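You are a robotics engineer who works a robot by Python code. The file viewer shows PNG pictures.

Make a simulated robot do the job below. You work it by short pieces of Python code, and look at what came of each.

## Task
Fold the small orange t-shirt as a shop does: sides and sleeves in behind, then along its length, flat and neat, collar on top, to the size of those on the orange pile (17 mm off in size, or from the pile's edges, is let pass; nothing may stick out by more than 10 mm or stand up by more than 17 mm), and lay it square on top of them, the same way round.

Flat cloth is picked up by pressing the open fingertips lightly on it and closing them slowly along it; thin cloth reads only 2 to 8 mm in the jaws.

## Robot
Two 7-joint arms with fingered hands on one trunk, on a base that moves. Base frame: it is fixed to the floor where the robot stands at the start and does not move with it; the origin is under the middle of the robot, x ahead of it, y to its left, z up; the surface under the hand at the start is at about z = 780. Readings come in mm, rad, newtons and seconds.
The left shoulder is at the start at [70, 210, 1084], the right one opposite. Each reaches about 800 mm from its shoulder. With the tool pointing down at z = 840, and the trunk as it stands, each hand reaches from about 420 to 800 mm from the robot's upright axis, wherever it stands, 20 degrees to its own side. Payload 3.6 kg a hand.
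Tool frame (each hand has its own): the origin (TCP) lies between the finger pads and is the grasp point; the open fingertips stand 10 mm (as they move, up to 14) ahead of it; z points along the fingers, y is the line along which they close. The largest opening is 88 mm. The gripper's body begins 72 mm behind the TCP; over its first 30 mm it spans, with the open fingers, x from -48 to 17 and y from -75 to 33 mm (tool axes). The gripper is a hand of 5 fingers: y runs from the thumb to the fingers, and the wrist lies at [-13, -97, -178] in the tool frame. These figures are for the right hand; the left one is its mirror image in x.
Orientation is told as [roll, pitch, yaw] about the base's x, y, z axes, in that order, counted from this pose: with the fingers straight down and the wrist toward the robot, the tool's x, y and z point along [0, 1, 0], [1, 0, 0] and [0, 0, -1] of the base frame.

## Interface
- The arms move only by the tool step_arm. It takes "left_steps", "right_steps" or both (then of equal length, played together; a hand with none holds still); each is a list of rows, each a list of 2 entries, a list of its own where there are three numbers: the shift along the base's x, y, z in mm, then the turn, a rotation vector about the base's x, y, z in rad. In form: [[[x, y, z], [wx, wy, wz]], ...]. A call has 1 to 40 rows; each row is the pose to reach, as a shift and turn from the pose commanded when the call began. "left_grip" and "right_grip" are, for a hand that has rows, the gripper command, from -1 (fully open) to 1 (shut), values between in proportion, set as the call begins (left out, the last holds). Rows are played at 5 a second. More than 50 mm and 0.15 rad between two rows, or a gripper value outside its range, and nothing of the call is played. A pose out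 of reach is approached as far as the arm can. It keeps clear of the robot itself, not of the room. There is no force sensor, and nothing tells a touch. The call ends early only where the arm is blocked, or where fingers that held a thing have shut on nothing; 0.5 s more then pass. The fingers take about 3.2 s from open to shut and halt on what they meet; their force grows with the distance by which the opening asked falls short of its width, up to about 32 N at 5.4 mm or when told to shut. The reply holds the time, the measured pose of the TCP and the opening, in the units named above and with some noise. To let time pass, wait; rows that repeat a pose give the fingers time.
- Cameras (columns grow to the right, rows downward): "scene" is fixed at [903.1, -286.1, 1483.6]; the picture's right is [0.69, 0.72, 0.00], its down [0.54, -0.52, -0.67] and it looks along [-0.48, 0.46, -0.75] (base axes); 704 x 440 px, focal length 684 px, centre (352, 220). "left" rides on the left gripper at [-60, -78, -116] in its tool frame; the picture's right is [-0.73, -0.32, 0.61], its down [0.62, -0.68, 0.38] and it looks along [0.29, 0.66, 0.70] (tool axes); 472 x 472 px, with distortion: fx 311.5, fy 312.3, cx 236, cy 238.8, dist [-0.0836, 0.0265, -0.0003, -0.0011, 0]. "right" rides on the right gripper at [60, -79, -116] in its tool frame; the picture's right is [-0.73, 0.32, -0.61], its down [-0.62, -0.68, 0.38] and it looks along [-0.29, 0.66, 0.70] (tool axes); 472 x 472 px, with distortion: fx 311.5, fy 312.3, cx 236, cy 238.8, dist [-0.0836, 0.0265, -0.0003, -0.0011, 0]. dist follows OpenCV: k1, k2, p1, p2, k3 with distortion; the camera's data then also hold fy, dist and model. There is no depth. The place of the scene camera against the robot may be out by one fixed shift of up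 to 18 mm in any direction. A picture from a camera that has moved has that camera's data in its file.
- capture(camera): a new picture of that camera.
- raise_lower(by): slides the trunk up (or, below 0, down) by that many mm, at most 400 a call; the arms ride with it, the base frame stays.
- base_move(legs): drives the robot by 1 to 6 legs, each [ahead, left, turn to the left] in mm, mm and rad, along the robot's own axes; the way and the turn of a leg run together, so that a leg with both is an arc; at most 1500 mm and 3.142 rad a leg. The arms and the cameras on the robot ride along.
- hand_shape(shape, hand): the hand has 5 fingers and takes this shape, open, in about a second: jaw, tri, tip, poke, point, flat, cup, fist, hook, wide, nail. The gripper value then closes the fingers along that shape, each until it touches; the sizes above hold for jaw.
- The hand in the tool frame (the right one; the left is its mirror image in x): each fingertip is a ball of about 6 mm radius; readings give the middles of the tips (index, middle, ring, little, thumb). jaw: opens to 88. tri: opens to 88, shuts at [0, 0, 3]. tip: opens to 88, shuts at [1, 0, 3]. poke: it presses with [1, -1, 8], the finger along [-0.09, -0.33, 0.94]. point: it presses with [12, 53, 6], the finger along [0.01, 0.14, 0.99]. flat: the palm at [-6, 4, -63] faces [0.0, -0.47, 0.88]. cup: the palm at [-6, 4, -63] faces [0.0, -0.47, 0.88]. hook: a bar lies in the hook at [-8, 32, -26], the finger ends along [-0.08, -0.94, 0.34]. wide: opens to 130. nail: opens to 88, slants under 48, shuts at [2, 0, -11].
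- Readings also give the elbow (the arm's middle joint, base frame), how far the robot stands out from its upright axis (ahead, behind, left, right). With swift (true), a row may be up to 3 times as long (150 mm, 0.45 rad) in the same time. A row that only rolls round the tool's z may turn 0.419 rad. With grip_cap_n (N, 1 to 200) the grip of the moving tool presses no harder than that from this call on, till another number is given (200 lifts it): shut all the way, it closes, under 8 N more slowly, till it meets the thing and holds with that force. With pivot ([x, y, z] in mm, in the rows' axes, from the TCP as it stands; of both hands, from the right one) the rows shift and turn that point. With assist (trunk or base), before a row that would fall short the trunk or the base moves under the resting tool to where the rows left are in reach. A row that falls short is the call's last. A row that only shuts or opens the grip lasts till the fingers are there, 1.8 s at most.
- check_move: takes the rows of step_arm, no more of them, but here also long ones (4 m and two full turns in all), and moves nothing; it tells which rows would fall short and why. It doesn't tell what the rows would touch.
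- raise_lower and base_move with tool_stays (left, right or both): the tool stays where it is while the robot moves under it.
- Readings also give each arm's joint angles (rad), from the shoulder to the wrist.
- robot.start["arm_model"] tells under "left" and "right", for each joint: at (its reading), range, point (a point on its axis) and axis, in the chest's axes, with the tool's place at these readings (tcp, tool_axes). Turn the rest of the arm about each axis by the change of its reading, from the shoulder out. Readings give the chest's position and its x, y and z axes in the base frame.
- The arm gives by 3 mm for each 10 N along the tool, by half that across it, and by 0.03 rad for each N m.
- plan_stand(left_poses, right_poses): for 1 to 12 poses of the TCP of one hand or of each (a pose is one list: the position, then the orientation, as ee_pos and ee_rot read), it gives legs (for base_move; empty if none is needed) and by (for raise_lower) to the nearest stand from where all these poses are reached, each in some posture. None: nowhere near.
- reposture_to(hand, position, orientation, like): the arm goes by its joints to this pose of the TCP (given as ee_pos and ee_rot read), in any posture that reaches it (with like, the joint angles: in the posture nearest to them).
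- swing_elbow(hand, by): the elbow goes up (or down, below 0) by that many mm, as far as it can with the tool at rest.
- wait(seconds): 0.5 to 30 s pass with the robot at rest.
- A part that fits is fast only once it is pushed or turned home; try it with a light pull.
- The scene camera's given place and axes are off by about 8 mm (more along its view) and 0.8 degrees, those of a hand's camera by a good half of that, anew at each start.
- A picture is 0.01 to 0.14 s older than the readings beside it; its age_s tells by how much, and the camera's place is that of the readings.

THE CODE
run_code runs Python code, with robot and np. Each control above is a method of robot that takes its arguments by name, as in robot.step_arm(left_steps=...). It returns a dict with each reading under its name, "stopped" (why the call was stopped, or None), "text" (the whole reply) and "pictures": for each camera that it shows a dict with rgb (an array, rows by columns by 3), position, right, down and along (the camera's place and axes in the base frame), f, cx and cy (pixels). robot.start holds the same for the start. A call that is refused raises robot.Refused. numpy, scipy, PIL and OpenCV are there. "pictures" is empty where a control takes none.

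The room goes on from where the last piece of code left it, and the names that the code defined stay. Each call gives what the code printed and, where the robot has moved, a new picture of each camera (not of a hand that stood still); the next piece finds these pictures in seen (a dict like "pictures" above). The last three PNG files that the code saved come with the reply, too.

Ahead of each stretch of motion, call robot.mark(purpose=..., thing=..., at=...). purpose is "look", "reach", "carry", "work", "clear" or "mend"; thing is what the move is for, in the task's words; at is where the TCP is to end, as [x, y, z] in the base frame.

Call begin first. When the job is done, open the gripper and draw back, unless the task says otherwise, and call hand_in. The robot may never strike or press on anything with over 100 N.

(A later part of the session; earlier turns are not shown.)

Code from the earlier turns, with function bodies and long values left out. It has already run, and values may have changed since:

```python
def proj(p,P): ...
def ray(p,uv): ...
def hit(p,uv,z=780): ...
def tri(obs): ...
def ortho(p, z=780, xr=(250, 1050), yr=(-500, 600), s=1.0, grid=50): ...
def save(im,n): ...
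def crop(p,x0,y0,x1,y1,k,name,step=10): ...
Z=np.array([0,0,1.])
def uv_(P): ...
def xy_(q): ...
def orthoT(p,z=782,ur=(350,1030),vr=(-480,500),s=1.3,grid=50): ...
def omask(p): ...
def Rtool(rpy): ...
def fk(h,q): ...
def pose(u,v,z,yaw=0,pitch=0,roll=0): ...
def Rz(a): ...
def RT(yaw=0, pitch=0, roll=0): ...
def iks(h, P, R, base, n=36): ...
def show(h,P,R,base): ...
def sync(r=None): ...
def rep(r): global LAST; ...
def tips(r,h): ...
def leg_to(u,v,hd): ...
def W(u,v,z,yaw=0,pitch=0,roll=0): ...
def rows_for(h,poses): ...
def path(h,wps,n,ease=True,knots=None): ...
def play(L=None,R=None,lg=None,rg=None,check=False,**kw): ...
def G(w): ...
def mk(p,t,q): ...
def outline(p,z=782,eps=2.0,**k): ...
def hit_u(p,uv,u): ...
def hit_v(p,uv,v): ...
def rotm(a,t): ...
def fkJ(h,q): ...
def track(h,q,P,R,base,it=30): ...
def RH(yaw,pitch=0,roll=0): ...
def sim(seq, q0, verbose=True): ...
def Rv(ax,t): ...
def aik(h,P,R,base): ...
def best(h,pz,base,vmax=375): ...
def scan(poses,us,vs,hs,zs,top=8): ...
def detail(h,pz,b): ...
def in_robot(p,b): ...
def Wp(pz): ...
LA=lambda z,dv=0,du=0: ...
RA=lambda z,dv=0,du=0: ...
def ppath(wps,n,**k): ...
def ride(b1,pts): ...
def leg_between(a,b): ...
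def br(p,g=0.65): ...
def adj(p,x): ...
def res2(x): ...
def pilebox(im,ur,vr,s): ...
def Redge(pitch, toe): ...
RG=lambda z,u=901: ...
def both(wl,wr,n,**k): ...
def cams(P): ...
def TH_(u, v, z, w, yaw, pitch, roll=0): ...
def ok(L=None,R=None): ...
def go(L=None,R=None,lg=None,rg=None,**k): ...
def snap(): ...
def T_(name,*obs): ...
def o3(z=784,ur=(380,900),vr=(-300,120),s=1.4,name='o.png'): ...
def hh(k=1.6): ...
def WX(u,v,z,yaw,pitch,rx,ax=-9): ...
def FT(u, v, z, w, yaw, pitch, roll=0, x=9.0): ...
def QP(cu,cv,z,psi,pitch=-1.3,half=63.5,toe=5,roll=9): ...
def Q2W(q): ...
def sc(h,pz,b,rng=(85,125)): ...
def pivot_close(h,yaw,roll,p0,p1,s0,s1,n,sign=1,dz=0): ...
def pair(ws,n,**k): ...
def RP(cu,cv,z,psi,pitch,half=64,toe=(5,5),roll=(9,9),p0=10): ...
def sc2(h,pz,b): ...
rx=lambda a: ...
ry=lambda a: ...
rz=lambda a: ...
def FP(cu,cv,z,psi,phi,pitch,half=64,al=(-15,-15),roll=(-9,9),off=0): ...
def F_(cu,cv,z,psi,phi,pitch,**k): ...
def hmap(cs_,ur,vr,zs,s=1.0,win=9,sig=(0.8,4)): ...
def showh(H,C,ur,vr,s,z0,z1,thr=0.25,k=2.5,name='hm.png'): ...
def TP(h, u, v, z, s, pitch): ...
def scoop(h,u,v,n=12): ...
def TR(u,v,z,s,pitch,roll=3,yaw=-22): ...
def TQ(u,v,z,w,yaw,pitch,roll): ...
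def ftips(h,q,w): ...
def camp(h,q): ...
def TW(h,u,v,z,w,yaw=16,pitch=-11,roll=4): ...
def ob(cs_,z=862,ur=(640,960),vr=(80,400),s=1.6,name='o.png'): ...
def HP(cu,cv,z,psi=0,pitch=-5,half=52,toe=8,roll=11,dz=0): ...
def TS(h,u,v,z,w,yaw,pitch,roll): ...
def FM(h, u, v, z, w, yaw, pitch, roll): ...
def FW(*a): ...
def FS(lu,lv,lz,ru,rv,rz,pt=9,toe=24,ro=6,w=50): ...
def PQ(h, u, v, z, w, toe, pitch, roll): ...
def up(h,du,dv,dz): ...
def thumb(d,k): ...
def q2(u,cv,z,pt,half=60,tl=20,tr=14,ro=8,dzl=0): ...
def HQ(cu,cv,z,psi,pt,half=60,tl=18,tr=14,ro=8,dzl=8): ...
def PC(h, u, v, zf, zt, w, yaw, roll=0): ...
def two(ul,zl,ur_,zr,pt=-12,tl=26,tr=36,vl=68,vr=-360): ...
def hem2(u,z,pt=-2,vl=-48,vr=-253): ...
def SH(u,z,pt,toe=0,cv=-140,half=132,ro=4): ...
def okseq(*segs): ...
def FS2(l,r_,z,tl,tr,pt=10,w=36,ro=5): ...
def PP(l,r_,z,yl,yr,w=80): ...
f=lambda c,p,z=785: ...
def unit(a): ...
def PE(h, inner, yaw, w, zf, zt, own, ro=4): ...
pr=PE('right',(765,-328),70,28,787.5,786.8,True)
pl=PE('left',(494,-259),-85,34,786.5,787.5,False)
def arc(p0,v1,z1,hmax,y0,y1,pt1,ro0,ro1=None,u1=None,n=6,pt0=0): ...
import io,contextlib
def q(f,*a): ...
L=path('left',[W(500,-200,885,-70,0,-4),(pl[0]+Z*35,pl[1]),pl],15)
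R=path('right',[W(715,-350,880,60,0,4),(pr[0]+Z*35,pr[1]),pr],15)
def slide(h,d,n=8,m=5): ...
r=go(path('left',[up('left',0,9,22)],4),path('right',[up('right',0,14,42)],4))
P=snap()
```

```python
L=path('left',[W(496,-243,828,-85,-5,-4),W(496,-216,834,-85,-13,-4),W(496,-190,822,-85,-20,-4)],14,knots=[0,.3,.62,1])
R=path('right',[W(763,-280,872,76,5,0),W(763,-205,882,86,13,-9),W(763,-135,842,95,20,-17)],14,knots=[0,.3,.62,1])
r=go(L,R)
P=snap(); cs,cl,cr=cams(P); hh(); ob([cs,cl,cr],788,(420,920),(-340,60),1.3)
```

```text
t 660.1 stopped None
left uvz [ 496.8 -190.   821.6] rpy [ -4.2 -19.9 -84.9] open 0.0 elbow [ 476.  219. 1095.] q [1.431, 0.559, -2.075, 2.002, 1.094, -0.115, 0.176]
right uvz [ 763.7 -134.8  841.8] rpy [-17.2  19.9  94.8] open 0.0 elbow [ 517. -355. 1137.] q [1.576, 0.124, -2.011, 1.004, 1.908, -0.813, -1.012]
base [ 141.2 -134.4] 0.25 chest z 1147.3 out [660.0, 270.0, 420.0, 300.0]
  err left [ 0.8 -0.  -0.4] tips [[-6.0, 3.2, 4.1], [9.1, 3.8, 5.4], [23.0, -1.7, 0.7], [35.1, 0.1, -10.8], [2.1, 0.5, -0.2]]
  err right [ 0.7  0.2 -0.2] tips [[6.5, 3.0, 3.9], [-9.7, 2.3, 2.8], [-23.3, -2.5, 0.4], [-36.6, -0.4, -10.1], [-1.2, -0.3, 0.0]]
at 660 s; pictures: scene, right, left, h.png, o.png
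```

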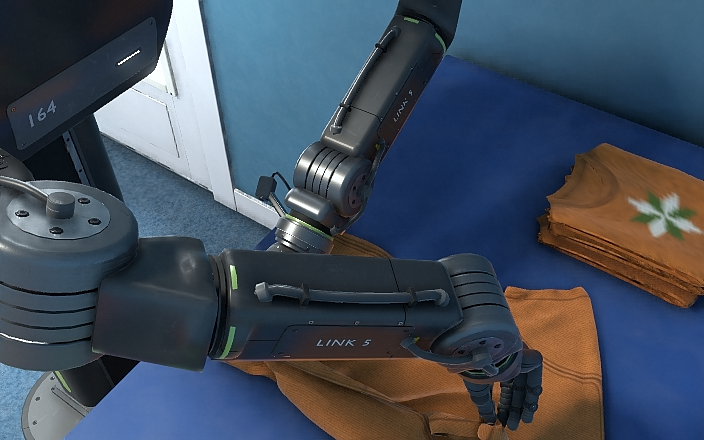

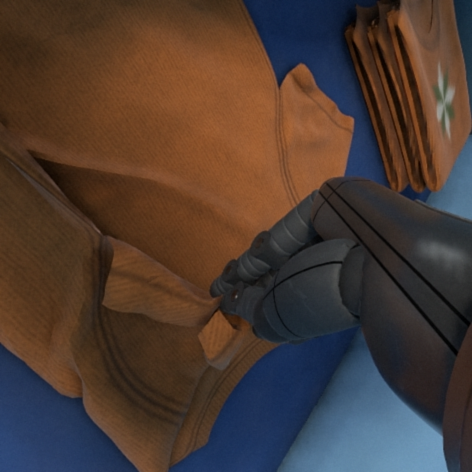

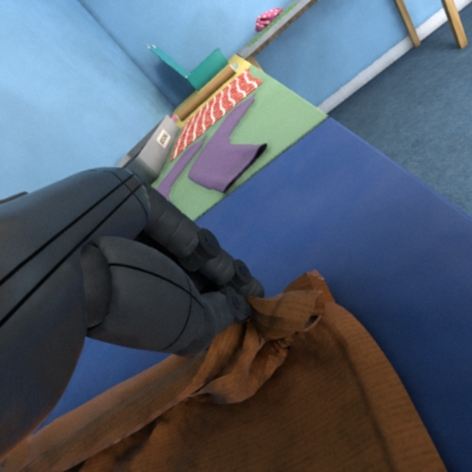

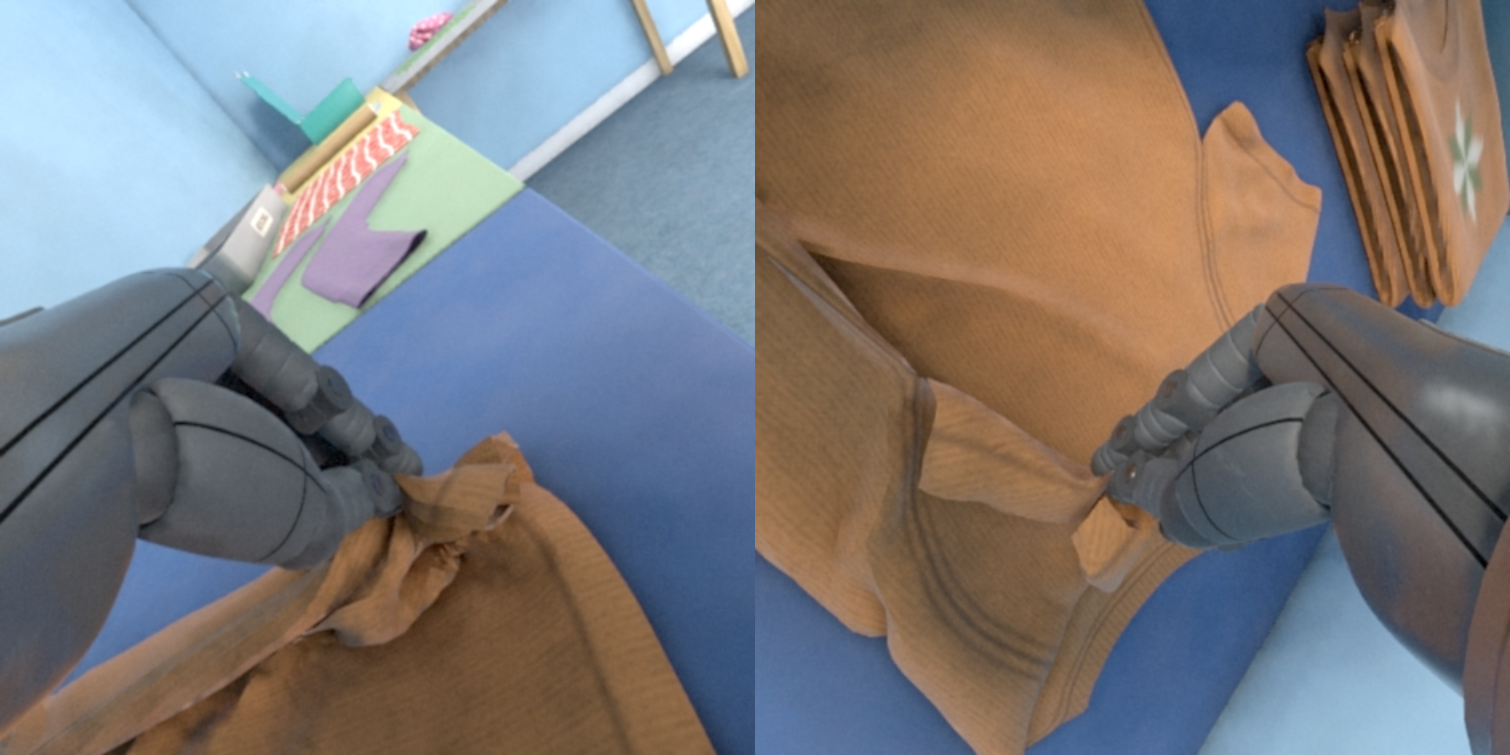

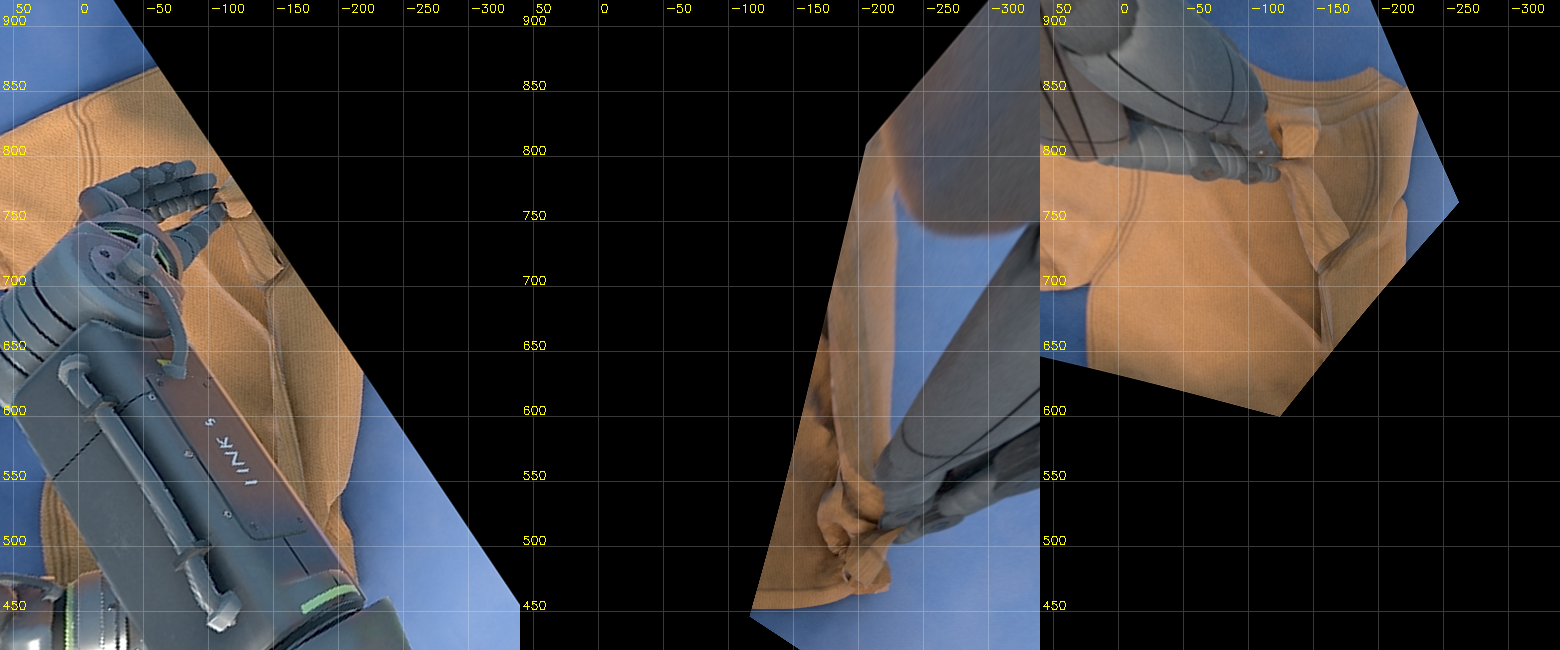

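```python
crop(br(cl,0.55),130,240,400,472,4,'a.png'); crop(br(cs),200,340,400,440,5,'b.png')
```

```text
at 660 s; pictures: a.png, b.png
```

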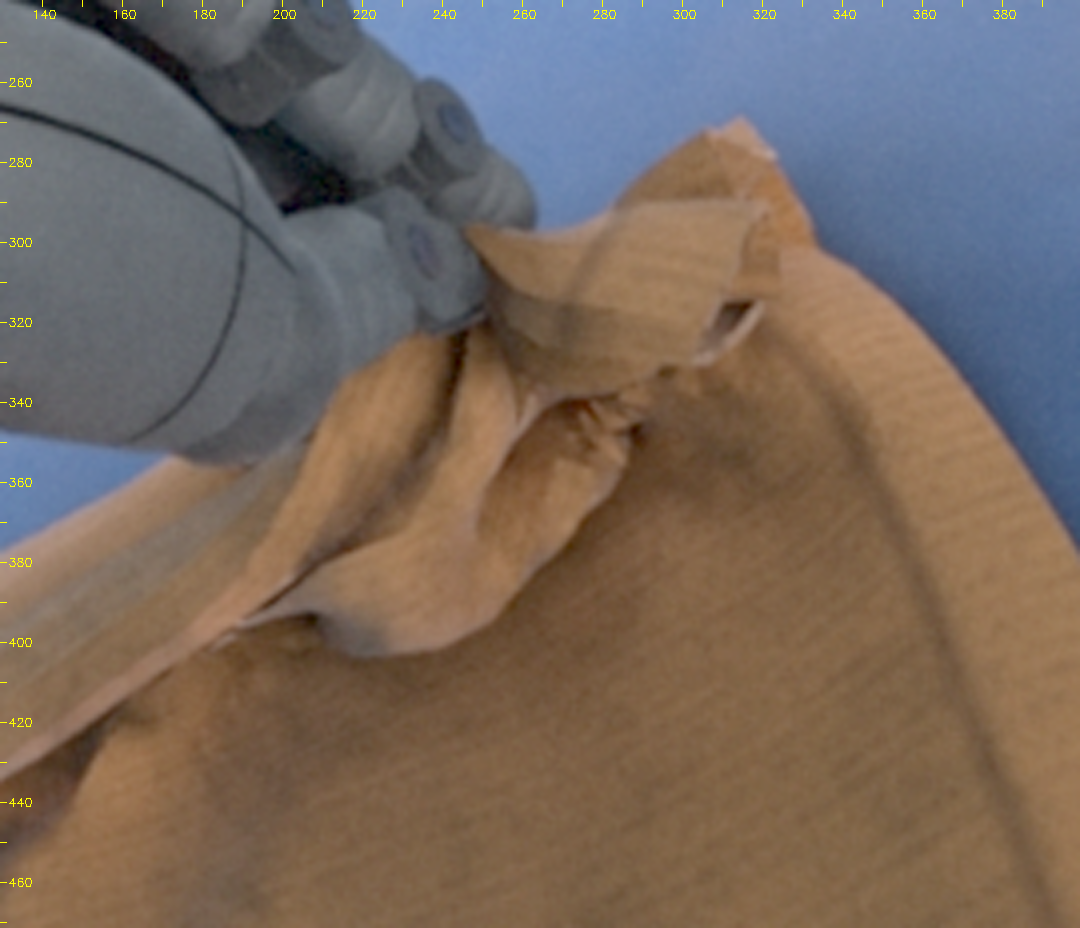

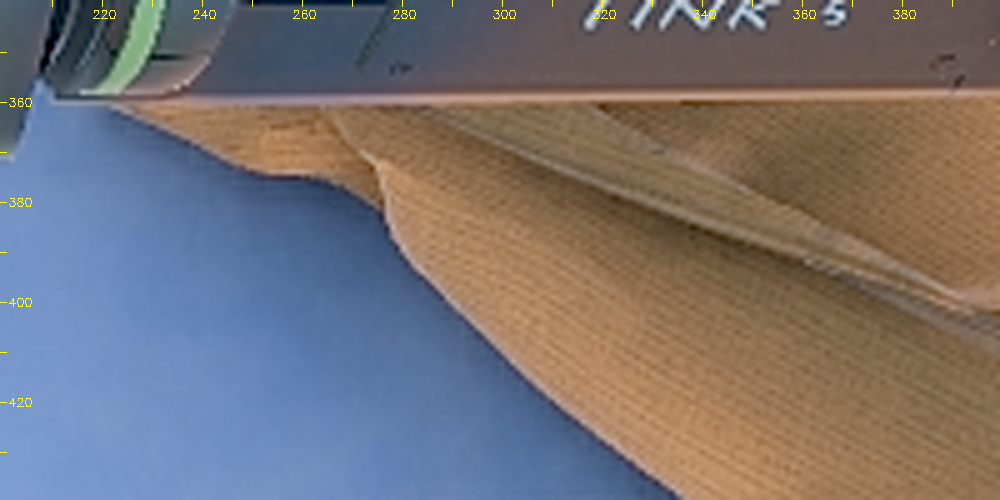

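```python
L=path('left',[W(495,-172,822,-85,-23,-4),W(494,-157,812,-85,-25,-4)],6)
R=path('right',[W(764,-120,828,96,22,-18),W(765,-113,812,97,23,-19)],6)
r=go(L,R)
P=snap(); cs,cl,cr=cams(P); hh(); ob([cs,cl,cr],790,(420,920),(-340,60),1.3)
```

```text
t 665.2 stopped None
left uvz [ 494.6 -157.3  811.2] rpy [ -4.1 -24.9 -85. ] open 0.0 elbow [ 468.  238. 1107.] q [1.487, 0.621, -2.243, 2.004, 1.072, 0.117, 0.141]
right uvz [ 765.5 -112.6  811.6] rpy [-18.9  23.1  96.9] open 0.0 elbow [ 515. -322. 1114.] q [1.504, 0.016, -2.025, 0.878, 1.855, -0.806, -1.047]
base [ 141.2 -134.4] 0.25 chest z 1147.3 out [660.0, 270.0, 450.0, 270.0]
  err left [ 0.6 -0.3 -0.8] tips [[-6.0, 3.2, 4.1], [9.1, 3.8, 5.4], [23.0, -1.7, 0.7], [35.1, 0.1, -10.8], [2.1, 0.5, -0.2]]
  err right [ 0.5  0.4 -0.4] tips [[6.5, 3.0, 3.9], [-9.9, 1.1, 3.6], [-23.3, -2.5, 0.4], [-36.6, -0.4, -10.1], [0.4, 0.9, 0.2]]
at 665 s; pictures: scene, right, left, h.png, o.png
```

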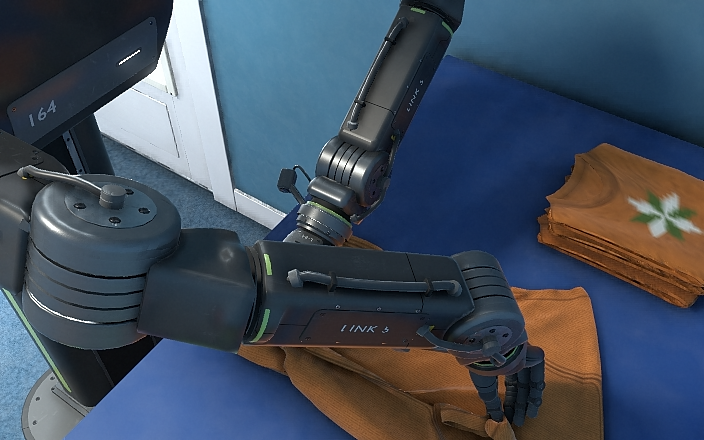

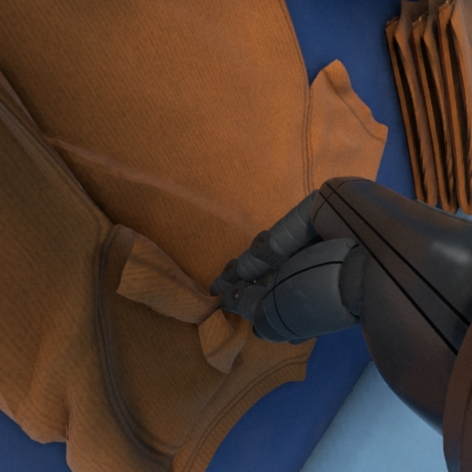

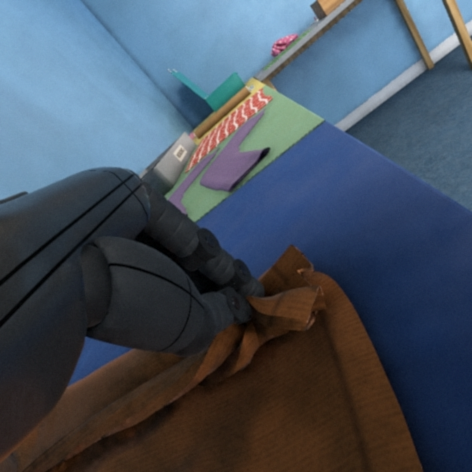

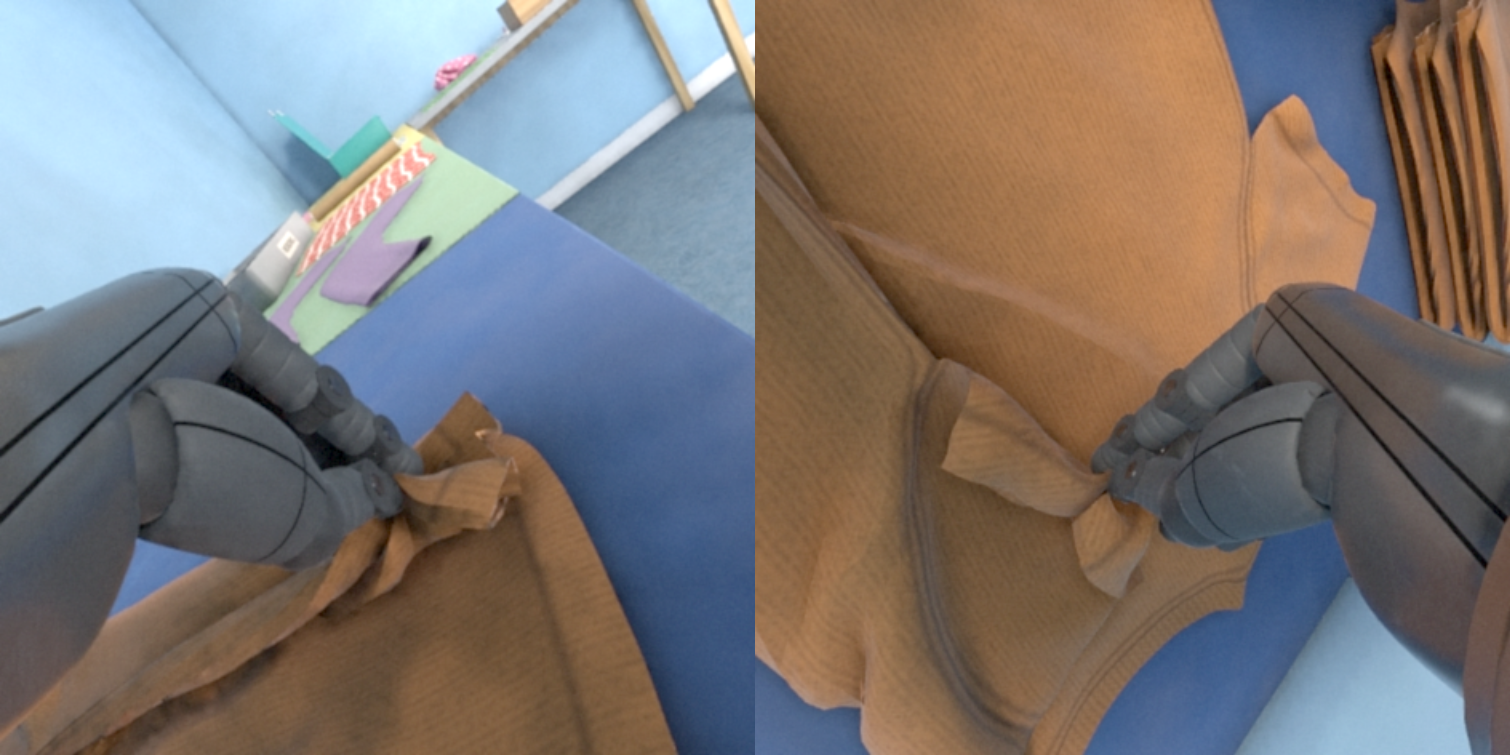

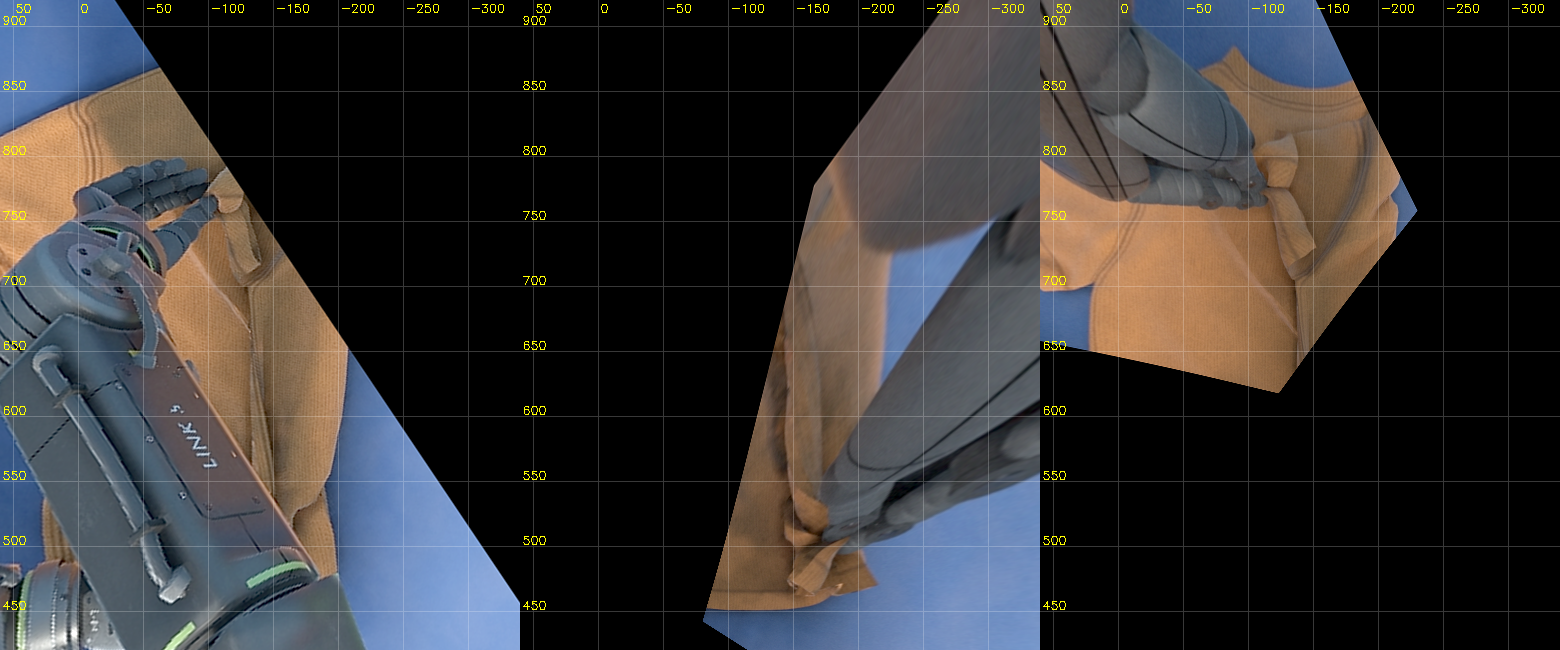

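```python
mk('clear','right side of the t-shirt',(755,-125,865))
L=path('left',[W(494,-161,817,-85,-20,-4),W(494,-158,860,-80,-10,-4)],8)
R=path('right',[W(765,-115,817,96,19,-19),W(755,-118,865,90,10,-15)],8)
r=go(L,R,lg=G(50),rg=G(50))
P=snap(); cs,cl,cr=cams(P); hh()
```

```text
t 667.3 stopped None
left uvz [ 493.9 -158.3  859.2] rpy [ -4.1  -9.9 -79.9] open 50.5 elbow [ 467.  241. 1124.] q [1.522, 0.648, -1.993, 2.168, 1.073, -0.414, 0.349]
right uvz [ 755.3 -117.9  864.8] rpy [-15.1  10.1  90.2] open 48.6 elbow [ 516. -376. 1141.] q [1.58, 0.197, -1.936, 1.091, 1.955, -0.754, -0.93]
base [ 141.2 -134.4] 0.25 chest z 1148.7 out [660.0, 270.0, 450.0, 320.0]
  err left [-0.1 -0.3 -0.8] tips [[-5.4, 30.9, 3.2], [8.9, 31.1, 3.7], [23.5, 31.8, -0.6], [36.3, 33.4, -11.1], [-0.5, -32.1, 3.3]]
  err right [ 0.3  0.1 -0.2] tips [[4.5, 30.9, 3.1], [-8.7, 30.9, 2.8], [-23.3, 31.4, -0.3], [-35.8, 32.7, -8.9], [-0.4, -30.6, 1.7]]
at 667 s; pictures: scene, right, left, h.png
```

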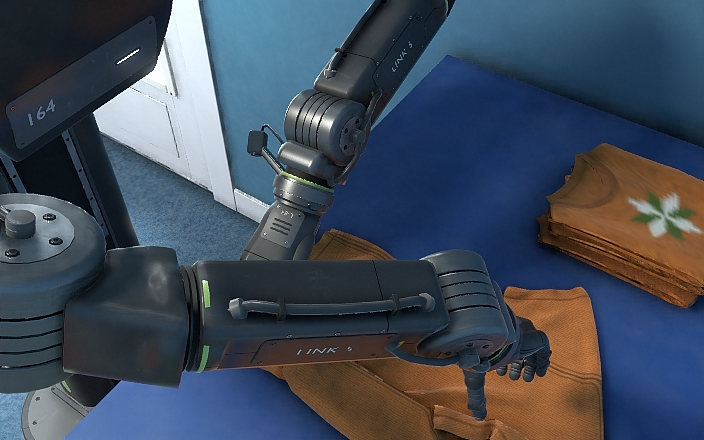

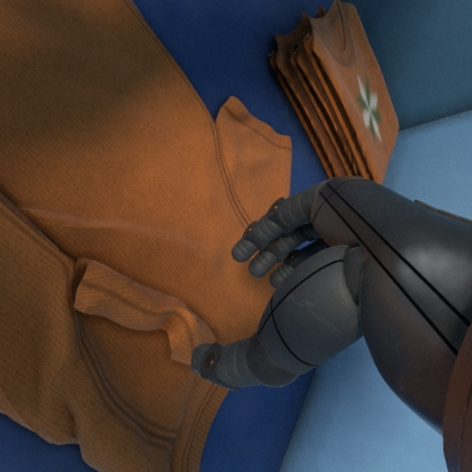

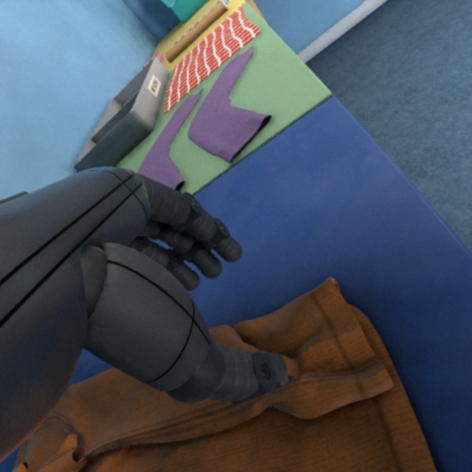

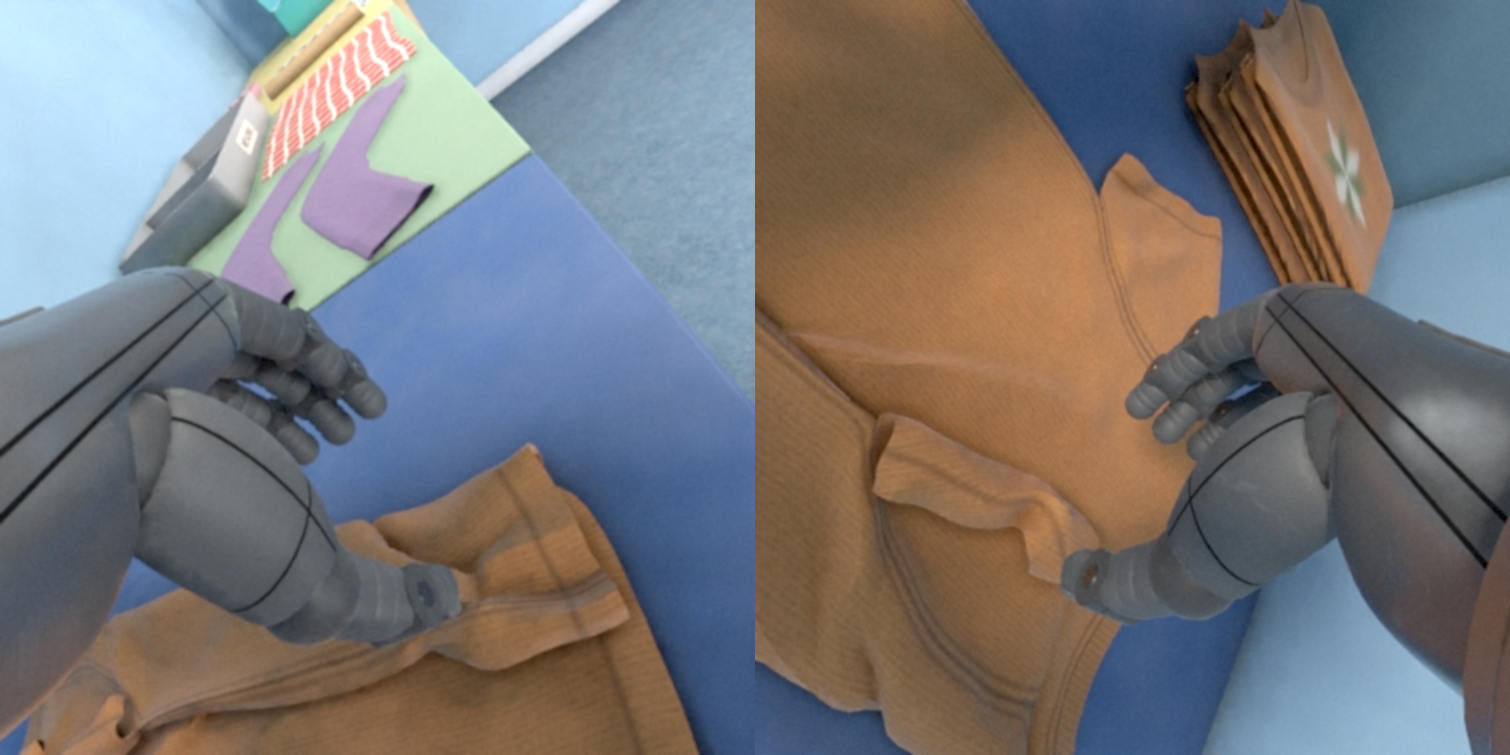

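```python
mk('reach','left side of the t-shirt',(600,50,905))
L=path('left',[W(530,-60,895,-60,-3,-4),W(600,50,905,-42,0,-4)],11)
R=path('right',[W(660,-190,895,68,4,-6),W(545,-250,900,42,3,4)],11)
r=go(L,R,lg=G(30),rg=G(34))
P=snap(); cs,cl,cr=cams(P); ob([cs,cl,cr],790,(420,920),(-300,140),1.3)
```

```text
t 670.1 stopped None
left uvz [600.5  49.8 904.4] rpy [ -4.1   0.  -42.1] open 29.8 elbow [ 358.  346. 1162.] q [1.737, 1.147, -1.997, 2.108, 1.36, -0.66, 0.321]
right uvz [ 545.5 -250.7  899.9] rpy [ 4.1  2.9 41.9] open 33.0 elbow [ 399. -584. 1186.] q [1.848, 0.979, -2.143, 2.318, 1.035, -0.717, 0.859]
base [ 141.2 -134.4] 0.25 chest z 1148.7 out [520.0, 270.0, 550.0, 520.0]
  err left [ 0.5 -0.2 -0.6] tips [[-4.6, 19.2, 3.4], [9.0, 21.2, 3.6], [24.4, 20.8, 0.3], [35.5, 23.0, -9.9], [-0.2, -22.1, 0.6]]
  err right [ 0.5 -0.7 -0.1] tips [[4.7, 23.1, 3.6], [-8.6, 23.4, 4.5], [-22.2, 22.8, 0.4], [-35.4, 25.1, -10.6], [0.2, -24.3, 2.9]]
at 670 s; pictures: scene, right, left, o.png
```

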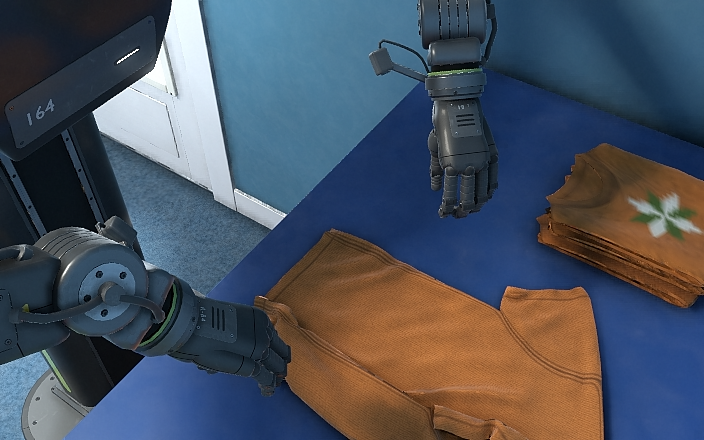

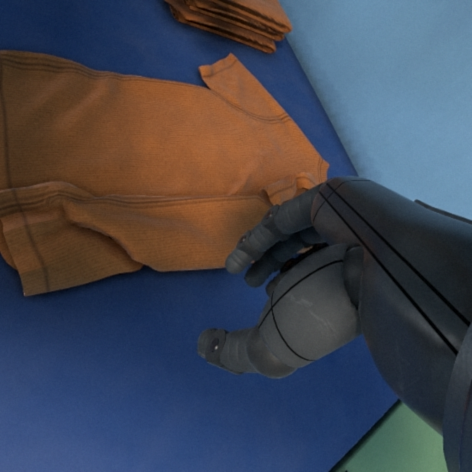

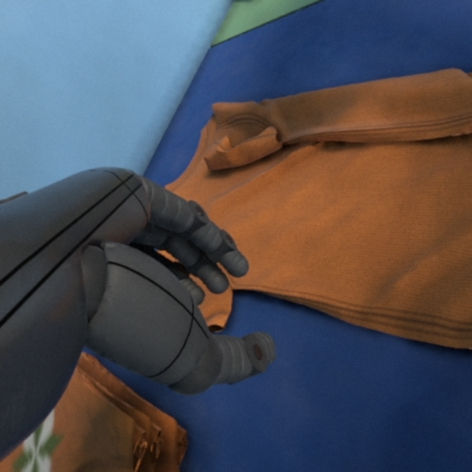

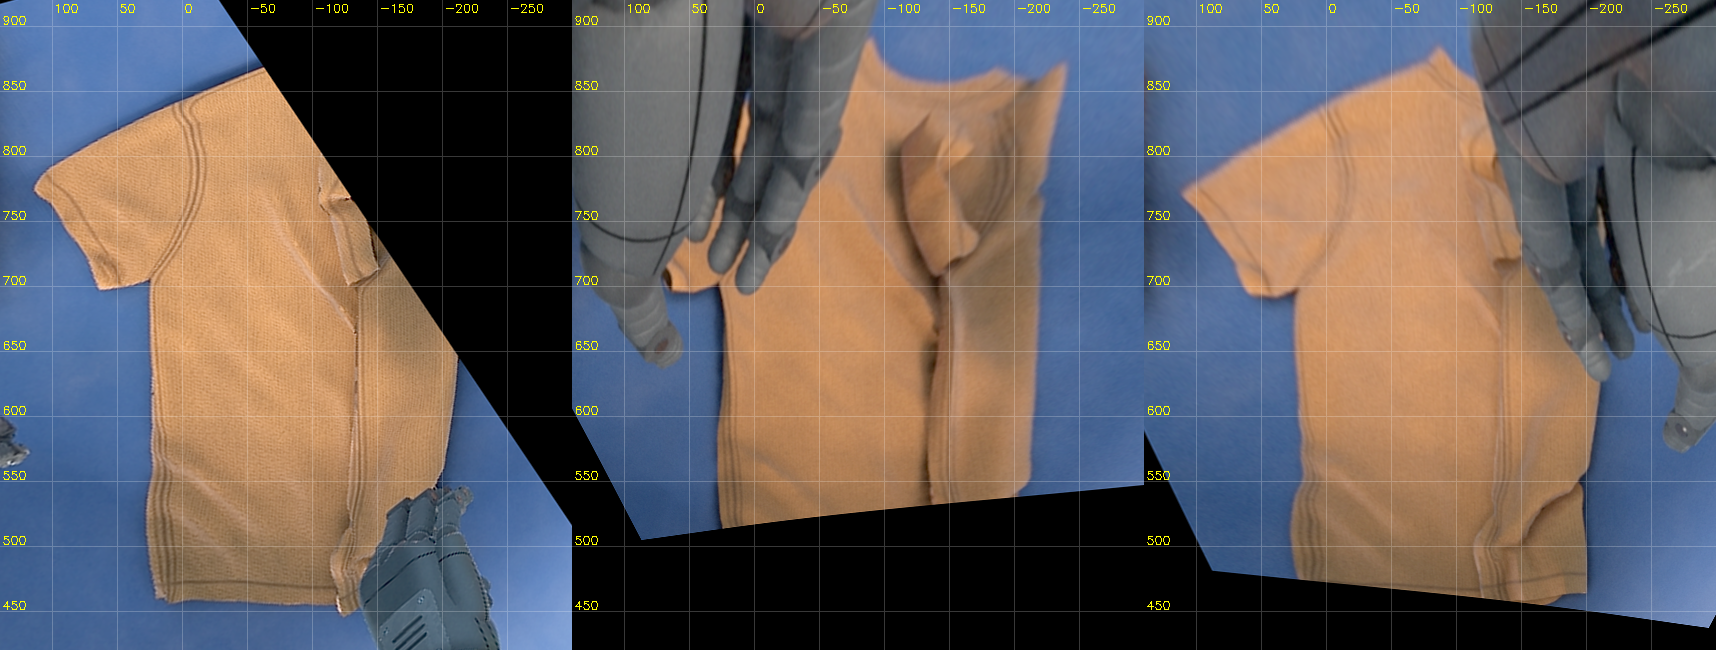

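```python
crop(br(cs),410,385,560,440,7,'a.png'); crop(br(cl),185,85,335,190,7,'b.png'); crop(br(cr),0,160,240,310,4.5,'c.png')
T_('cuff low corner',(cs,(434,428)),(cl,(281,146)))
T_('cuff hairpin near',(cs,(435,406)),(cr,(266,191)))
```

```text
cuff low corner [ 714.  -147.   782.7] [[1.3, -0.2], [1.1, -0.5]]
cuff hairpin near [ 705.4 -137.6  805.3] [[-0.6, 1.3], [-0.1, -1.4]]
at 670 s; pictures: a.png, b.png, c.png
```

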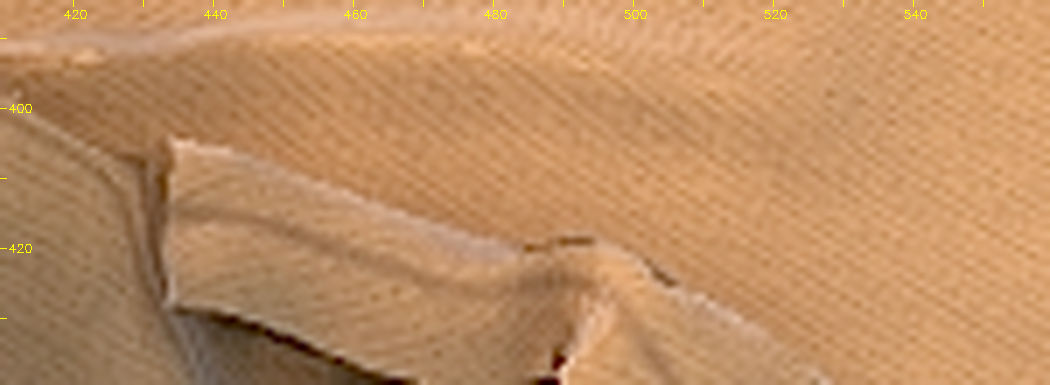

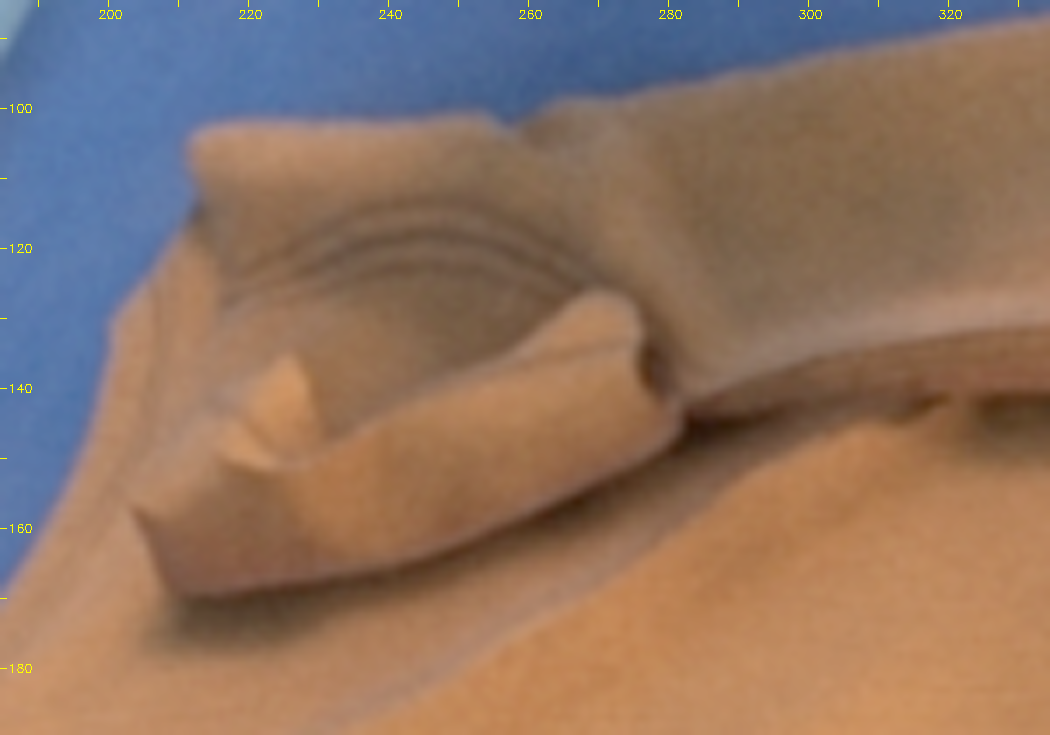

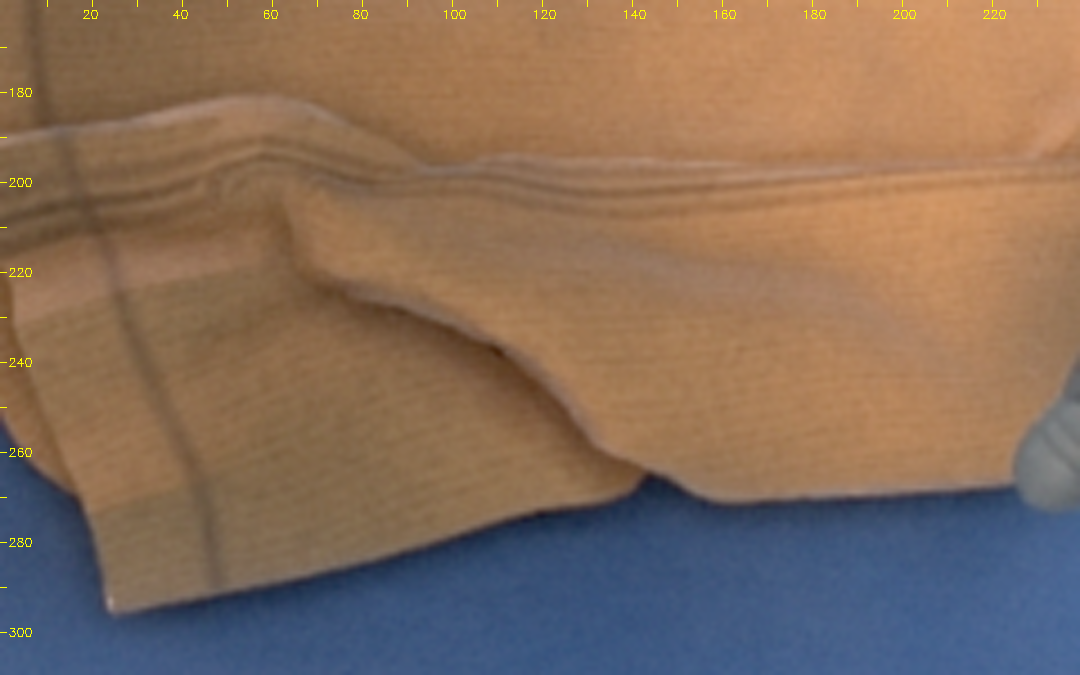

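```python
T_('cuff low corner',(cs,(434,428)),(cl,(272,127)))
T_('cuff mid kink',(cs,(490,437)),(cl,(224,152)))
T_('stitch low',(cs,(435,415)),(cl,(275,134)))
T_('armpit',(cs,(430,408)),(cl,(282,143)),(cr,(265,193)))
for p in [(226,135),(204,157),(210,169),(250,163),(212,104),(255,101)]:
    print(p,[uv_(hit(cl,np.array([p],float),z)).round(0)[0][:2].tolist() for z in (790,800,810,820)])
for p in [(512,430),(484,420),(470,439)]:
    print('s',p,[uv_(hit(cs,np.array([p],float),z)).round(0)[0][:2].tolist() for z in (790,800,810,820)])
T_('wrinkle',(cr,(143,264)),(cs,(287,380)))
```

```text
cuff low corner [ 717.5 -156.8  804.5] [[1.5, -0.2], [1.3, -0.6]]
cuff mid kink [ 773.  -129.6  804.4] [[5.1, -1.5], [4.1, -2.0]]
stitch low [ 710.2 -144.7  805. ] [[0.1, -0.0], [0.1, -0.0]]
armpit [ 702.8 -138.6  800.4] [[1.4, 0.9], [-0.9, -2.5], [-3.0, -0.4]]
(226, 135) [[807.0, -169.0], [794.0, -159.0], [782.0, -149.0], [769.0, -139.0]]
(204, 157) [[832.0, -135.0], [818.0, -126.0], [804.0, -118.0], [790.0, -109.0]]
(210, 169) [[809.0, -114.0], [796.0, -106.0], [783.0, -99.0], [770.0, -91.0]]
(250, 163) [[744.0, -119.0], [734.0, -111.0], [724.0, -104.0], [714.0, -96.0]]
(212, 104) [[871.0, -238.0], [855.0, -225.0], [840.0, -212.0], [824.0, -199.0]]
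(255, 101) [[780.0, -222.0], [769.0, -210.0], [757.0, -198.0], [745.0, -186.0]]
s (512, 430) [[784.0, -107.0], [785.0, -112.0], [785.0, -117.0], [786.0, -122.0]]
s (484, 420) [[754.0, -113.0], [755.0, -118.0], [756.0, -123.0], [757.0, -129.0]]
s (470, 439) [[752.0, -141.0], [753.0, -145.0], [754.0, -150.0], [755.0, -155.0]]
wrinkle [ 549.3 -193.5  790.5] [[0.0, 0.3], [0.2, -0.2]]
at 670 s; pictures: none, as the robot has not moved
```

```python
fm=lambda u,v,z,toe=55,pt=16,ro=2: FW('left',u,v,z,30,toe,pt,ro)
L=path('left',[fm(720,-90,880,50,10),fm(754,-165,835),fm(756,-166,801)],14)
if ok(L,None):
    mk('work','right sleeve of the t-shirt',(725,-65,808))
    r=go(L,None); print(tips(r,'left').round(1))
    r=go(path('left',[fm(748,-125,801),fm(740,-85,800),fm(730,-62,815),fm(700,-20,880,55,5,3)],14,knots=[0,.3,.58,.75,1]),None)
    P=snap(); cs,cl,cr=cams(P); ob([cs,cl,cr],790,(420,920),(-300,140),1.3)
```

```text
t 674.2 stopped None
left uvz [ 737.7 -156.   809.8] rpy [ -2.2  15.9 -54.9] open 29.8 elbow [ 512.   72. 1099.] q [1.435, 0.073, -1.871, 0.876, 1.773, -0.887, -0.188]
right uvz [ 545.6 -251.5  899.8] rpy [ 4.1  2.9 42. ] open 33.0 elbow [ 399. -584. 1187.] q [1.848, 0.977, -2.145, 2.318, 1.033, -0.717, 0.86]
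base [ 141.2 -134.4] 0.25 chest z 1149.5 out [660.0, 270.0, 280.0, 520.0]
  err left [ 0.4 -0.4 -0.2] tips [[-4.6, 19.2, 3.4], [9.0, 21.2, 3.6], [24.4, 20.8, 0.3], [35.5, 23.0, -9.9], [-0.2, -22.1, 0.6]]
  err right [ 0.6 -1.5 -0.2] tips [[4.7, 23.1, 3.6], [-8.6, 23.4, 4.5], [-22.2, 22.8, 0.4], [-35.4, 25.1, -10.6], [0.2, -24.3, 2.9]]
[[ 743.9 -173.1  801.4]
 [ 756.  -166.8  800.2]
 [ 768.9 -158.1  802.9]
 [ 781.1 -155.5  811.7]
 [ 725.2 -138.6  815.3]]
t 678.0 stopped None
left uvz [680.7  -8.  885.2] rpy [ -3.1   5.1 -54.9] open 29.8 elbow [ 449.  270. 1148.] q [1.602, 0.764, -1.859, 1.653, 1.691, -0.75, -0.12]
right uvz [ 545.5 -250.7  899.9] rpy [ 4.1  3.  42. ] open 33.0 elbow [ 400. -584. 1190.] q [1.868, 0.97, -2.166, 2.318, 1.033, -0.707, 0.867]
base [ 141.2 -134.4] 0.25 chest z 1148.8 out [600.0, 270.0, 480.0, 520.0]
  err left [ 0.2  0.5 -0.1] tips [[-4.6, 19.2, 3.4], [9.0, 21.2, 3.6], [24.4, 20.8, 0.3], [35.5, 23.0, -9.9], [-0.2, -22.1, 0.6]]
  err right [ 0.5 -0.7 -0.1] tips [[4.7, 23.1, 3.6], [-8.6, 23.4, 4.5], [-22.2, 22.8, 0.4], [-35.4, 25.1, -10.6], [0.2, -24.3, 2.9]]
at 678 s; pictures: scene, left, o.png
```

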